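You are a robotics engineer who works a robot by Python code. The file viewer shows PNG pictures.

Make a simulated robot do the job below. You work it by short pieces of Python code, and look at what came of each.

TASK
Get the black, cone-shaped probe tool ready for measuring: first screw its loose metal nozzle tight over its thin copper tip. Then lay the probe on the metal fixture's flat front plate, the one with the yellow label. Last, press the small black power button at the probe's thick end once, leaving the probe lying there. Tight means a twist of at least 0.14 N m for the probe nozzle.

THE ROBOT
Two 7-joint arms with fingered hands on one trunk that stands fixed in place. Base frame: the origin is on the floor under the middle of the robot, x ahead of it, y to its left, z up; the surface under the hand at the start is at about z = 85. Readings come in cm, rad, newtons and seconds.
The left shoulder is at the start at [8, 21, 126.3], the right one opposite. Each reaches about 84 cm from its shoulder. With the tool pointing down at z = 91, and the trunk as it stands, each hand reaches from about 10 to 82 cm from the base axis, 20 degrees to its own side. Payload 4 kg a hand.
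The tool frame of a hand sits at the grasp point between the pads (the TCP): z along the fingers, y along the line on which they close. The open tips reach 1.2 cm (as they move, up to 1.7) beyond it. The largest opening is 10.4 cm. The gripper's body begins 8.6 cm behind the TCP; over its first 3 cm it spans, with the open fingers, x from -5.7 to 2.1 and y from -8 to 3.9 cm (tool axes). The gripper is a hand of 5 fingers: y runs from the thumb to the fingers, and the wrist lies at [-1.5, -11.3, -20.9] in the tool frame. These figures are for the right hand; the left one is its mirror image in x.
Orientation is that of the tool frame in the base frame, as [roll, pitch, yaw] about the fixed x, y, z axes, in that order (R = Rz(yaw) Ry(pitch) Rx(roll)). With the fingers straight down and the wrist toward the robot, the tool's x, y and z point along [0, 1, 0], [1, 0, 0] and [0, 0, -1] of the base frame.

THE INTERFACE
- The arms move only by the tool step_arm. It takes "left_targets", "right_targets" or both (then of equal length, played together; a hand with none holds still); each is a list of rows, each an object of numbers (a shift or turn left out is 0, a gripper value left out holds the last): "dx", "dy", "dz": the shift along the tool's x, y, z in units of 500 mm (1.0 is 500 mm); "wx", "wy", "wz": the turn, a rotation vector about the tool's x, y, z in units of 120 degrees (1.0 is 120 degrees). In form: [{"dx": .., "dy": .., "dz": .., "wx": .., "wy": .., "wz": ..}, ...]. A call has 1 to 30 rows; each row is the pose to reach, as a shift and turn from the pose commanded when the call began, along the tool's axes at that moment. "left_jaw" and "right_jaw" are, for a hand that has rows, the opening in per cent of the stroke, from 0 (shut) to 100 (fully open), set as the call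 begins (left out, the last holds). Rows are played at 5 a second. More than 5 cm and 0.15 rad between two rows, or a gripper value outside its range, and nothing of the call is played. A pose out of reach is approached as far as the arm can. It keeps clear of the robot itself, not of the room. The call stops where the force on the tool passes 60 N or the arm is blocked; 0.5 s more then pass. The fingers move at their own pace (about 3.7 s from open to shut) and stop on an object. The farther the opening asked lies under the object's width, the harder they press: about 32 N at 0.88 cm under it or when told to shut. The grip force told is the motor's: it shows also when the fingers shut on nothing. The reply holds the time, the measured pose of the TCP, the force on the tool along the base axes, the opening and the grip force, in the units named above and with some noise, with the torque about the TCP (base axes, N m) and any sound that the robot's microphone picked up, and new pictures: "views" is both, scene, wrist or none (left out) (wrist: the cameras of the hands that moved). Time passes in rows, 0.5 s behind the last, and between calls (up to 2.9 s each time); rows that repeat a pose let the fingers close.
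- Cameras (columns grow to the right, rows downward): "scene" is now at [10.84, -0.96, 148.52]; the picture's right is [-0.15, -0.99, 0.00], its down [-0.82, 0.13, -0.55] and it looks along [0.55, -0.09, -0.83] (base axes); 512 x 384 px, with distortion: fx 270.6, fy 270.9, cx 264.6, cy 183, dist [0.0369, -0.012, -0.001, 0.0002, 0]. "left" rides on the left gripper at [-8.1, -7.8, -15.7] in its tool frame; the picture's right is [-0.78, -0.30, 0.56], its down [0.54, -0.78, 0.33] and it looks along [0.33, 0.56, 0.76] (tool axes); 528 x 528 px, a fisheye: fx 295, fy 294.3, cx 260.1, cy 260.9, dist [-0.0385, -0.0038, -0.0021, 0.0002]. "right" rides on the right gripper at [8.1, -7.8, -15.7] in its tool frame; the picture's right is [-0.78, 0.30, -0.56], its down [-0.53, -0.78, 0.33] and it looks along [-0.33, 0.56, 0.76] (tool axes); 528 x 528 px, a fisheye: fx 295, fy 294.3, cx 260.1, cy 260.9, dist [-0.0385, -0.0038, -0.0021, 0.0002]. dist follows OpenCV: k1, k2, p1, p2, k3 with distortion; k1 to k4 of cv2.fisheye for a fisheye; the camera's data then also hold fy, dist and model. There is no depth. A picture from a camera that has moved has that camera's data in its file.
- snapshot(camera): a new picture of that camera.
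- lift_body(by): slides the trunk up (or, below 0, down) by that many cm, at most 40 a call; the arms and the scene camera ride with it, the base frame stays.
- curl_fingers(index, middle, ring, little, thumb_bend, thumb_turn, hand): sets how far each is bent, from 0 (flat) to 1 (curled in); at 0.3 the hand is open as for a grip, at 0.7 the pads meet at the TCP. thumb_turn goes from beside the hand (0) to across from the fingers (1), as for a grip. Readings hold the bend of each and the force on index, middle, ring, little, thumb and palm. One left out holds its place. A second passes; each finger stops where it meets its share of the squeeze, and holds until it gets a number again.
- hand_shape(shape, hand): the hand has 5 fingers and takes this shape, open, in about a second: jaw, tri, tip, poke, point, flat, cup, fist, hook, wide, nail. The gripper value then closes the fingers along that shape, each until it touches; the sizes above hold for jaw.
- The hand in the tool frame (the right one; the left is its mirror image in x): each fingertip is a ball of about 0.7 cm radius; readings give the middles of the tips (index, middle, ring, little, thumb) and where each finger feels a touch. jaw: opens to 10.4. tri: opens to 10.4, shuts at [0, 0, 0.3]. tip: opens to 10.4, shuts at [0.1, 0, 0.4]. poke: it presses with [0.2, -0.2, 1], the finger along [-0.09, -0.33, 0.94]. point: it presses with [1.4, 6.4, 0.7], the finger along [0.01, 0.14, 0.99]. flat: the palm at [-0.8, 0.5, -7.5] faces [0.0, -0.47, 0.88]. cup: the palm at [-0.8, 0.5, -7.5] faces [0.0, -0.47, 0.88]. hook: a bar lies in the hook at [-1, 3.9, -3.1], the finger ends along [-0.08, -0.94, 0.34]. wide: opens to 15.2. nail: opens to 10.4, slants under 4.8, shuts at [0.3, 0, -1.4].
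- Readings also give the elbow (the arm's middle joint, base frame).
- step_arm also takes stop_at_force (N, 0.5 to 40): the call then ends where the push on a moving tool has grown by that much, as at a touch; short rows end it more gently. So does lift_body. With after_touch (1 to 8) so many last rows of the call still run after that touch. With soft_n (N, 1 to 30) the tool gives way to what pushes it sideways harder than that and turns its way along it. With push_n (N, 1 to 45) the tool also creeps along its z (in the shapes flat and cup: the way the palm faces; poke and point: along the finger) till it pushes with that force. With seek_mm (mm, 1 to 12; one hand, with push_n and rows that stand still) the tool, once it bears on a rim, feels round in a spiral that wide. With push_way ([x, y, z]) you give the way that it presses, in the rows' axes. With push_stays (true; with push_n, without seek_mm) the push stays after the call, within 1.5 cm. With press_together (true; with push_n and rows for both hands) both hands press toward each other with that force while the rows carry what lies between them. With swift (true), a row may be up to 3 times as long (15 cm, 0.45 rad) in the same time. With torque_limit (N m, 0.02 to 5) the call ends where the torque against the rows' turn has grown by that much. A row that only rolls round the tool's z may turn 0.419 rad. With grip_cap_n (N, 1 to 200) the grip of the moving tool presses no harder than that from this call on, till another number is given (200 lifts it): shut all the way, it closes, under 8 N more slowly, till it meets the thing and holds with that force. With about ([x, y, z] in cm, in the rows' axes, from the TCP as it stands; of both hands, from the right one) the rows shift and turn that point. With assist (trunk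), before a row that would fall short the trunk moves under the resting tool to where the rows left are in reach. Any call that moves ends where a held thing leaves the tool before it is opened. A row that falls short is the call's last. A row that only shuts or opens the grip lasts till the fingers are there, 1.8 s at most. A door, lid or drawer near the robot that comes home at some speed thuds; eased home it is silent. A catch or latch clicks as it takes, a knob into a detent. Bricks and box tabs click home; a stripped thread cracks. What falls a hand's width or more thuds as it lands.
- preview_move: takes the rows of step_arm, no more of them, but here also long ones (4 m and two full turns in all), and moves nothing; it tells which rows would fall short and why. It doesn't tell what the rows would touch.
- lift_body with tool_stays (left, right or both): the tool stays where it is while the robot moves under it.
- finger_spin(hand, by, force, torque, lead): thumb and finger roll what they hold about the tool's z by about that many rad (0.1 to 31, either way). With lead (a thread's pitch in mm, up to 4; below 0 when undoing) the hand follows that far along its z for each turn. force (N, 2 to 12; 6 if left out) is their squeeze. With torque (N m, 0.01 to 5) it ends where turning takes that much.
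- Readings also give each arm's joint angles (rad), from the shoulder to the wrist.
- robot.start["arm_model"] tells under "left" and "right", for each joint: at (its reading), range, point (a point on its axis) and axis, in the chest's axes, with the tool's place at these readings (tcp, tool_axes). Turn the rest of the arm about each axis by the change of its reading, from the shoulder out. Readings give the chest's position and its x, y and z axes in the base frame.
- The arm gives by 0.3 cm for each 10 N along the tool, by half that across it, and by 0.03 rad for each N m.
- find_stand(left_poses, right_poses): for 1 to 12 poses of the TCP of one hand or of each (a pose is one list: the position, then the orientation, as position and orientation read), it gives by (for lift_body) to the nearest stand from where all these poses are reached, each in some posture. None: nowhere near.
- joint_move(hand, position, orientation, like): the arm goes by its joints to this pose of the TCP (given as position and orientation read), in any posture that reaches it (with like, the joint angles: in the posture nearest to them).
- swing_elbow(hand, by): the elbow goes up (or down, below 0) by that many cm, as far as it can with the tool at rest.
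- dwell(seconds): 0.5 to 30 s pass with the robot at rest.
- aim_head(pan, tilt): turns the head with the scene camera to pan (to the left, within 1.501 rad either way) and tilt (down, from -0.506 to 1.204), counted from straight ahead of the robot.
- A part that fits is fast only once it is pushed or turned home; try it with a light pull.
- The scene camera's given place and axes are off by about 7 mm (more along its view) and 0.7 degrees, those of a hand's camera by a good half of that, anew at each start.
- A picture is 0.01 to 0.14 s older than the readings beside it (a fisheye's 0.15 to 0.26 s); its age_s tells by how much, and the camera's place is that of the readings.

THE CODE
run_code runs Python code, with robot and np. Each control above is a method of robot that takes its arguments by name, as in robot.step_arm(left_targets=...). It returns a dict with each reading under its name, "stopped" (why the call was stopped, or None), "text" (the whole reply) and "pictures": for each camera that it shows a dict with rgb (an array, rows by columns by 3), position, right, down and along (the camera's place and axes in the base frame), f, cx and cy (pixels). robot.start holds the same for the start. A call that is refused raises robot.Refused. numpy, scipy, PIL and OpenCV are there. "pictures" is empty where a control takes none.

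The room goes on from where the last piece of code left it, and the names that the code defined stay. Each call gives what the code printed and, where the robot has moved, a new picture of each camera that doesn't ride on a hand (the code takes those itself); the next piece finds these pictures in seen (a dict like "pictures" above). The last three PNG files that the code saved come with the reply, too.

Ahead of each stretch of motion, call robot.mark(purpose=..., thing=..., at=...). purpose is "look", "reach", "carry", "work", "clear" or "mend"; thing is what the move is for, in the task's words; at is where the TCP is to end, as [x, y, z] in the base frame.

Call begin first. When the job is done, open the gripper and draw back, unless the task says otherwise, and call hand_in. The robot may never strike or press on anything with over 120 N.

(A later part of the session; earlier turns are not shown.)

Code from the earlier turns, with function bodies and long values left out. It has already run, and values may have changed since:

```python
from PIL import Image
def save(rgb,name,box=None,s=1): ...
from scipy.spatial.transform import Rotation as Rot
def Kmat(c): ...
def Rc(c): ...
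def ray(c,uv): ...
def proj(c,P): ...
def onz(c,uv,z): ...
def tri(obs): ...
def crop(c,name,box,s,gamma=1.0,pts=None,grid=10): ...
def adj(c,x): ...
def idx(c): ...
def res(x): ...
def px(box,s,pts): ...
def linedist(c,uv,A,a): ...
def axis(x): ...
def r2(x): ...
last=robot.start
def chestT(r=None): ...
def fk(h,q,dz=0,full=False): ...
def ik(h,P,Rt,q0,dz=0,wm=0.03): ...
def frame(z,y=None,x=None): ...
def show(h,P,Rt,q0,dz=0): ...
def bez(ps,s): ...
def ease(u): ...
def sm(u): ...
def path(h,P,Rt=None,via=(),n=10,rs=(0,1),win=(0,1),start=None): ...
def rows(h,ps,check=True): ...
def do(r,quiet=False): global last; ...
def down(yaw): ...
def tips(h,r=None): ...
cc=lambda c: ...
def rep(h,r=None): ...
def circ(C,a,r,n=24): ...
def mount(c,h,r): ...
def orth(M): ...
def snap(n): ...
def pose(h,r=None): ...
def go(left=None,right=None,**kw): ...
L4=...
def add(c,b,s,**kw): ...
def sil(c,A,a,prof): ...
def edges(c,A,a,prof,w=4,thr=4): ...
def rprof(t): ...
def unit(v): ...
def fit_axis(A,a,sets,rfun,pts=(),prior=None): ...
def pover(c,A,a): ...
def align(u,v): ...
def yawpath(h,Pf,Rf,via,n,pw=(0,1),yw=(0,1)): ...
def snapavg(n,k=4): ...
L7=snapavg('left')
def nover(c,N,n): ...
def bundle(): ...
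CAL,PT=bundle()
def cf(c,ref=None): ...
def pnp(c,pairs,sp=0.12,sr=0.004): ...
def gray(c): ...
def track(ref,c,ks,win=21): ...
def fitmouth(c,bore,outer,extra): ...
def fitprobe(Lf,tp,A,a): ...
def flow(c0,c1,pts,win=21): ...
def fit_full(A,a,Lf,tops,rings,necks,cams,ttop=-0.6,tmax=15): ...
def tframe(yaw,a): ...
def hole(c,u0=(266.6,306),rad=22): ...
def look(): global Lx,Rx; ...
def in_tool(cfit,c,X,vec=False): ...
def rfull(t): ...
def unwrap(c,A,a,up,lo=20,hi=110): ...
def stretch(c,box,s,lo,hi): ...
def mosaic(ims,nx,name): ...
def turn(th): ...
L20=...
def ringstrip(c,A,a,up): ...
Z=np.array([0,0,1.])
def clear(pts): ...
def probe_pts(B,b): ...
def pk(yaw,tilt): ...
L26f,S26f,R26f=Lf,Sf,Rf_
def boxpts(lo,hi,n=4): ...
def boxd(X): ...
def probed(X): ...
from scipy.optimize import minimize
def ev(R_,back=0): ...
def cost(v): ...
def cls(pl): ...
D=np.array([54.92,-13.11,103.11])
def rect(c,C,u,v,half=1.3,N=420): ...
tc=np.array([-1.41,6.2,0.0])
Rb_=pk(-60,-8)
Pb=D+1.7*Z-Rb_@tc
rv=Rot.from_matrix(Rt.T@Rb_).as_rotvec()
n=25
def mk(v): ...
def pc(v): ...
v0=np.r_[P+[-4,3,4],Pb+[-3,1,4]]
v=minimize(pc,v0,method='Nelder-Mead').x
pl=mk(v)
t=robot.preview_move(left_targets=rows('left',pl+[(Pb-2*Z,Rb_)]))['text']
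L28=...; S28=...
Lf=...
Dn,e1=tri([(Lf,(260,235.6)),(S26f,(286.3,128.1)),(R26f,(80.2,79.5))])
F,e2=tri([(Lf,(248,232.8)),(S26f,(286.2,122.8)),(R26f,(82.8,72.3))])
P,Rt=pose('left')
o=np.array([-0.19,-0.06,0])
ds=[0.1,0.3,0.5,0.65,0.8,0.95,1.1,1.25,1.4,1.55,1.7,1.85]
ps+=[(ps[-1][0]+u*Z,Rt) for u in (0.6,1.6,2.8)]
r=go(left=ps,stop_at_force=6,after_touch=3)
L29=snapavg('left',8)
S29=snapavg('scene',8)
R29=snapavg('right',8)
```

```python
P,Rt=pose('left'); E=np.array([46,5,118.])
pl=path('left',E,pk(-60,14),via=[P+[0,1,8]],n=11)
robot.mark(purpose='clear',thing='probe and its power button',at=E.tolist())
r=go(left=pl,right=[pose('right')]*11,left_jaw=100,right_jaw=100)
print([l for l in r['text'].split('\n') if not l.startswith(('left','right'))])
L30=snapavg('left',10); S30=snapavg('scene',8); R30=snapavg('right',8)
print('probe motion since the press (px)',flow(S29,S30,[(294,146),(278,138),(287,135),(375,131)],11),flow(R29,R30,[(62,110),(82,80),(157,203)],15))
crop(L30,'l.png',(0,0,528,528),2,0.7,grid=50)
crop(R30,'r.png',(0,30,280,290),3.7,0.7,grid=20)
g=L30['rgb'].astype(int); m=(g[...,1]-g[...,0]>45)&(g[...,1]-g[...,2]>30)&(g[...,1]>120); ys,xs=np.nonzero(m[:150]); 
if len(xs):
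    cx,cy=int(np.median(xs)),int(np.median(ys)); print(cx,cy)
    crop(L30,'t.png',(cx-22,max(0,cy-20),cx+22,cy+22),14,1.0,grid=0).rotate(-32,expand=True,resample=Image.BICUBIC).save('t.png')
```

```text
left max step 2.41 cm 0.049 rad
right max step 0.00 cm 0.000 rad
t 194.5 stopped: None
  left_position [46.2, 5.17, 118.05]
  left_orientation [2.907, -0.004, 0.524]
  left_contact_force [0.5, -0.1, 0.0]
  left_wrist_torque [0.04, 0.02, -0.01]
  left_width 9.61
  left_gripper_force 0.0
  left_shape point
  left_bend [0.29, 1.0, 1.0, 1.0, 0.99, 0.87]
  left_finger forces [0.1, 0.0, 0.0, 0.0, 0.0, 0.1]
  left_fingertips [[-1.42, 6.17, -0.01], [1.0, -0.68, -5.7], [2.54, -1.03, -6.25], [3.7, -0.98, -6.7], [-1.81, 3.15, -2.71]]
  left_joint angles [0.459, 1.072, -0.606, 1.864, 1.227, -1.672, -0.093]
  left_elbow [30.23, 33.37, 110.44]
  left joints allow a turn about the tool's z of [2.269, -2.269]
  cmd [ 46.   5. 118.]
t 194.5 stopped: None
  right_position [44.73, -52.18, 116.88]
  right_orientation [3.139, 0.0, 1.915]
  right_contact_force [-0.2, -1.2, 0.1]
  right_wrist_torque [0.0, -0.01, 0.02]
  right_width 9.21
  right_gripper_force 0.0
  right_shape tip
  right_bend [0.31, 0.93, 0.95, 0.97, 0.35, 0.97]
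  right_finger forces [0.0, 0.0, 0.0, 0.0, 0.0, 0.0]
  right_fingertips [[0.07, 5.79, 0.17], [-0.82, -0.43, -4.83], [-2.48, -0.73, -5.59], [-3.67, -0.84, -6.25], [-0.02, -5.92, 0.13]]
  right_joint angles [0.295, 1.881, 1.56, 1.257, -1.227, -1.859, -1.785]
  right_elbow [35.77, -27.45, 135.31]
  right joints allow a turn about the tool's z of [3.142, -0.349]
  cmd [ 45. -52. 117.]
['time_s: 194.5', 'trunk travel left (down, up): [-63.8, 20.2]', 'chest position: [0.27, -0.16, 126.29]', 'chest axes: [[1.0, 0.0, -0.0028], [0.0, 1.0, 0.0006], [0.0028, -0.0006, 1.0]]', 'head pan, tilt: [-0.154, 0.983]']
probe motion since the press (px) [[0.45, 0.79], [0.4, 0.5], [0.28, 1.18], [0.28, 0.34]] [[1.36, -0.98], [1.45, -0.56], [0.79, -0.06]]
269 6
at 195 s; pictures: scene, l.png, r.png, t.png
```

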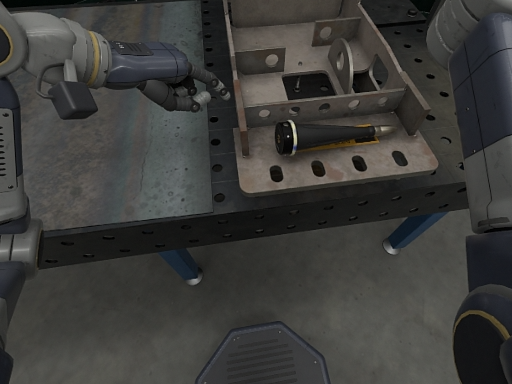

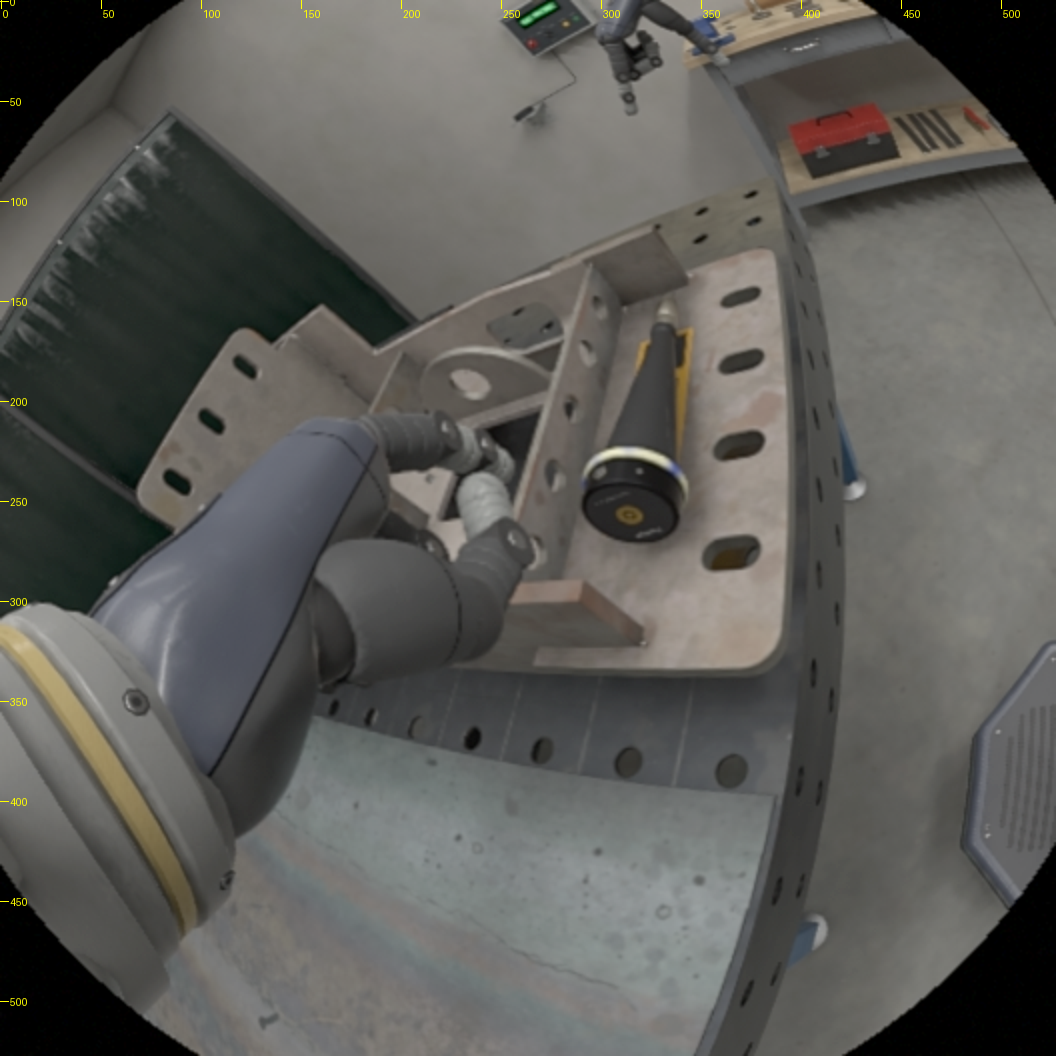

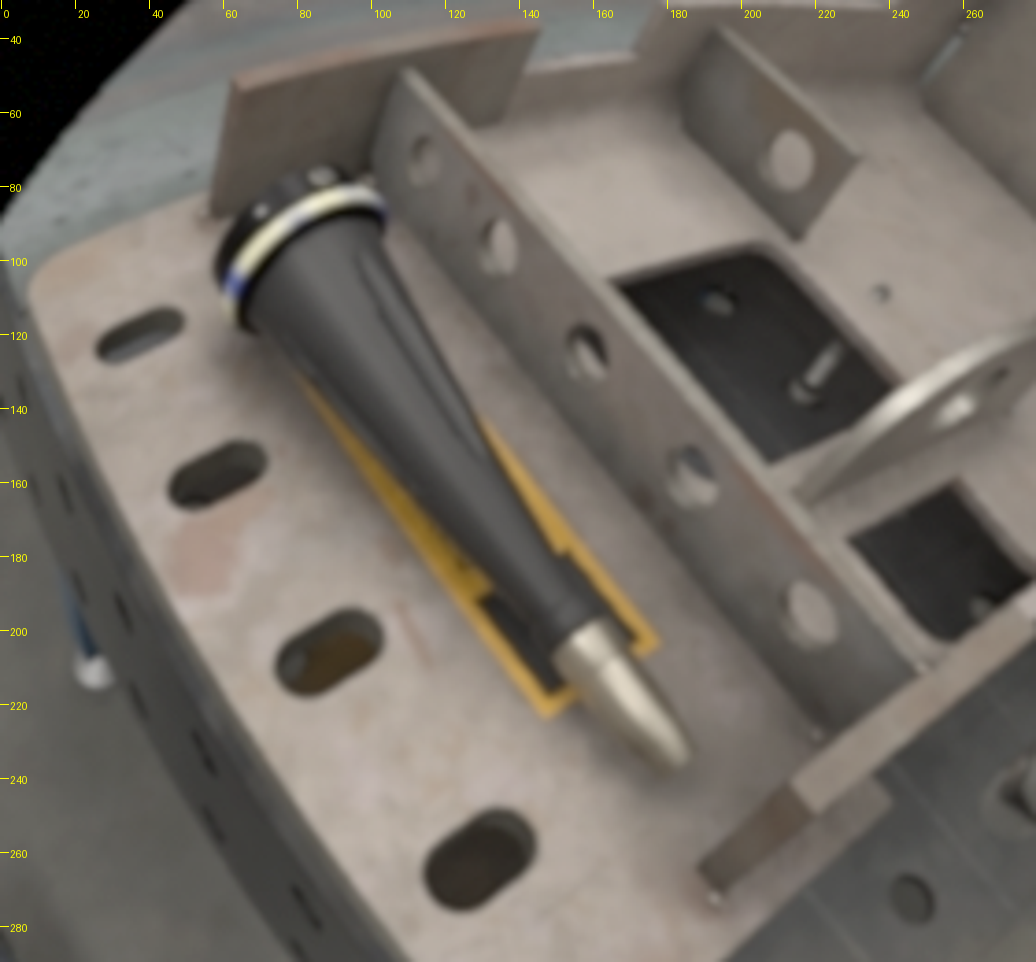

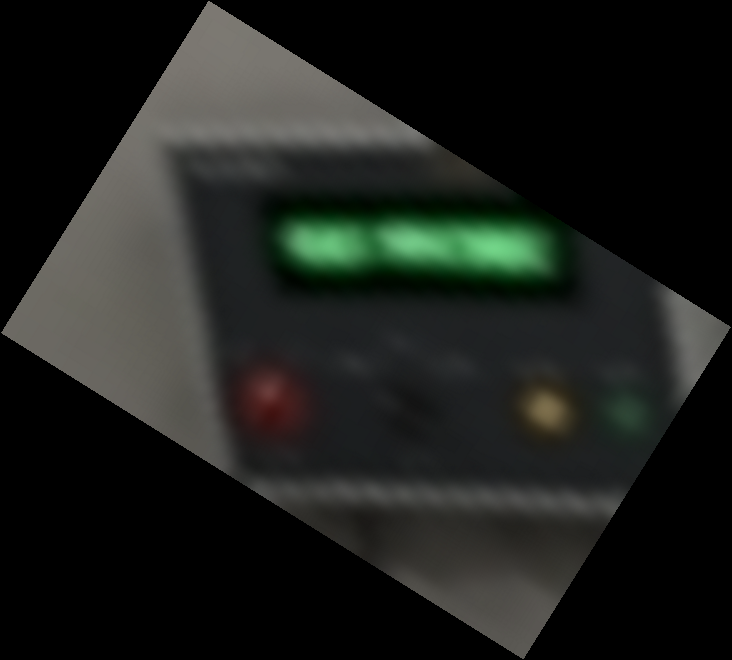

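```python
r=do(robot.dwell(seconds=2.0),True)
L31=snapavg('left',25); S31=snapavg('scene',8)
print('motion',flow(S30,S31,[(294,146),(278,138),(287,135),(375,131),(318,168)],11),flow(L30,L31,[(314,257),(320,235),(337,233),(333,160),(365,276)],15))
Dp,e=tri([(cf(L4),(102,42.3)),(L26f,(230.5,68)),(cc(L30),(268.5,6.3)),(cf(L7),(516,336)),(cc(L20),(395.5,410.5))]); print(Dp,e)
o=S31['position']; dv=unit(Dp-o); print('pan',np.arctan2(dv[1],dv[0]),'tilt',-np.arcsin(dv[2]),'dist',np.linalg.norm(Dp-o))
pts=fk('right',last['right_joint angles'],0,True)[2]; print([round(float(np.linalg.norm(np.cross(p-o,dv))),0) for p in pts])
crop(L31,'t.png',(250,0,290,26),18,1.0,grid=0).rotate(-30,expand=True,resample=Image.BICUBIC).save('t.png')
```

```text
motion [[-0.0, -0.0], [-0.02, -0.03], [-0.01, 0.0], [-0.0, 0.02], [-0.0, 0.0]] [[0.11, 0.21], [0.14, 0.18], [0.02, 0.19], [0.06, 0.31], [0.01, 0.23]]
[ 112.4  -254.79  130.93] [1.19, 0.84, 1.73, 1.49, 1.87]
pan -1.189888782920662 tilt 0.06410006227703505 dist 273.666042285118
[17.0, 23.0, 18.0, 17.0, 13.0, 7.0, 13.0]
at 201 s; pictures: scene, t.png
```

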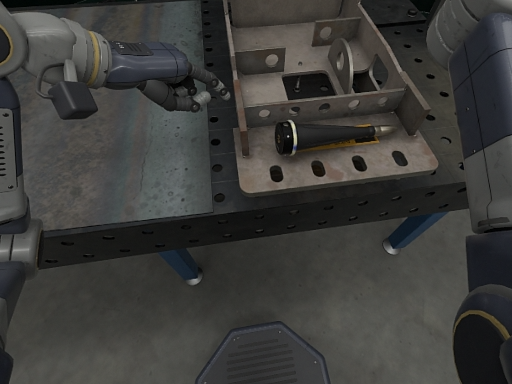

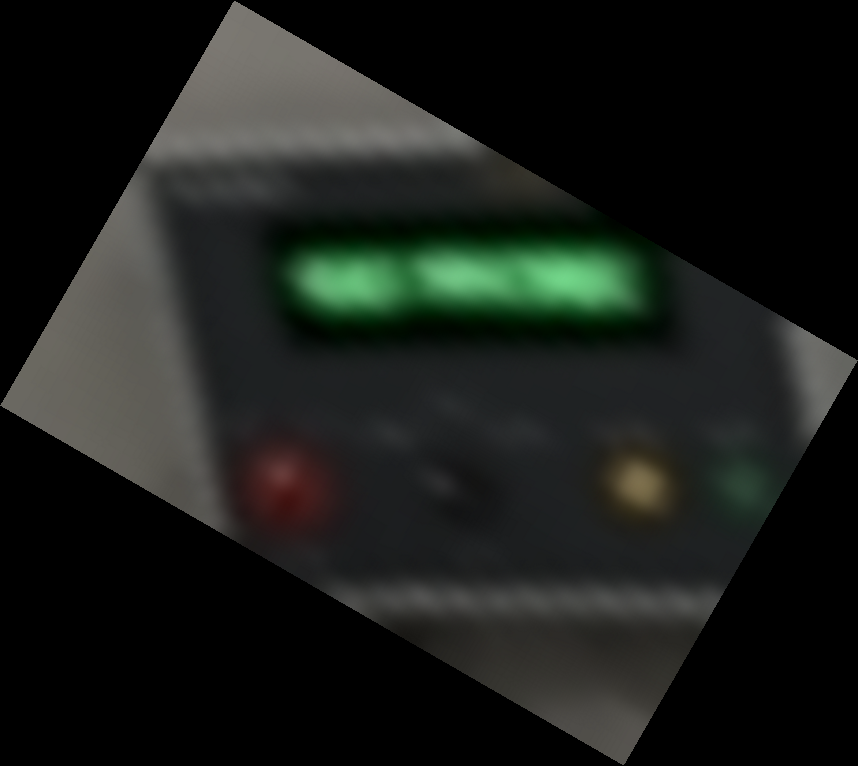

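```python
robot.mark(purpose='look',thing="probe's status display",at=[46,5,118])
r=do(robot.aim_head(pan=-0.55,tilt=0.48),True)
S32=snapavg('scene',25); u,v_=proj(cc(S32),[Dp])[0].astype(int); print(u,v_)
crop(S32,'t.png',(int(u)-32,int(v_)-22,min(512,int(u)+32),int(v_)+30),14,1.0,grid=0)
```

```text
486 72
at 202 s; pictures: scene, t.png
```

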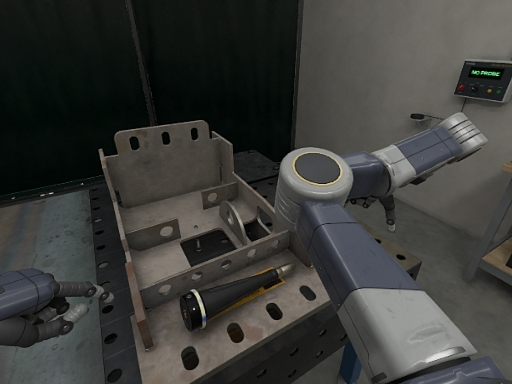

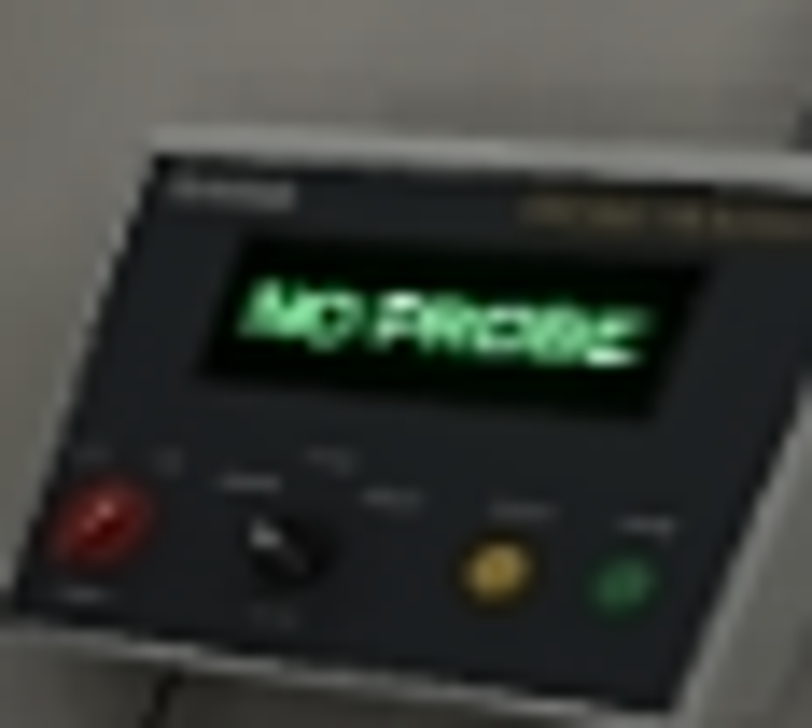

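Request:
hand_in()

```text
Handed in.
```

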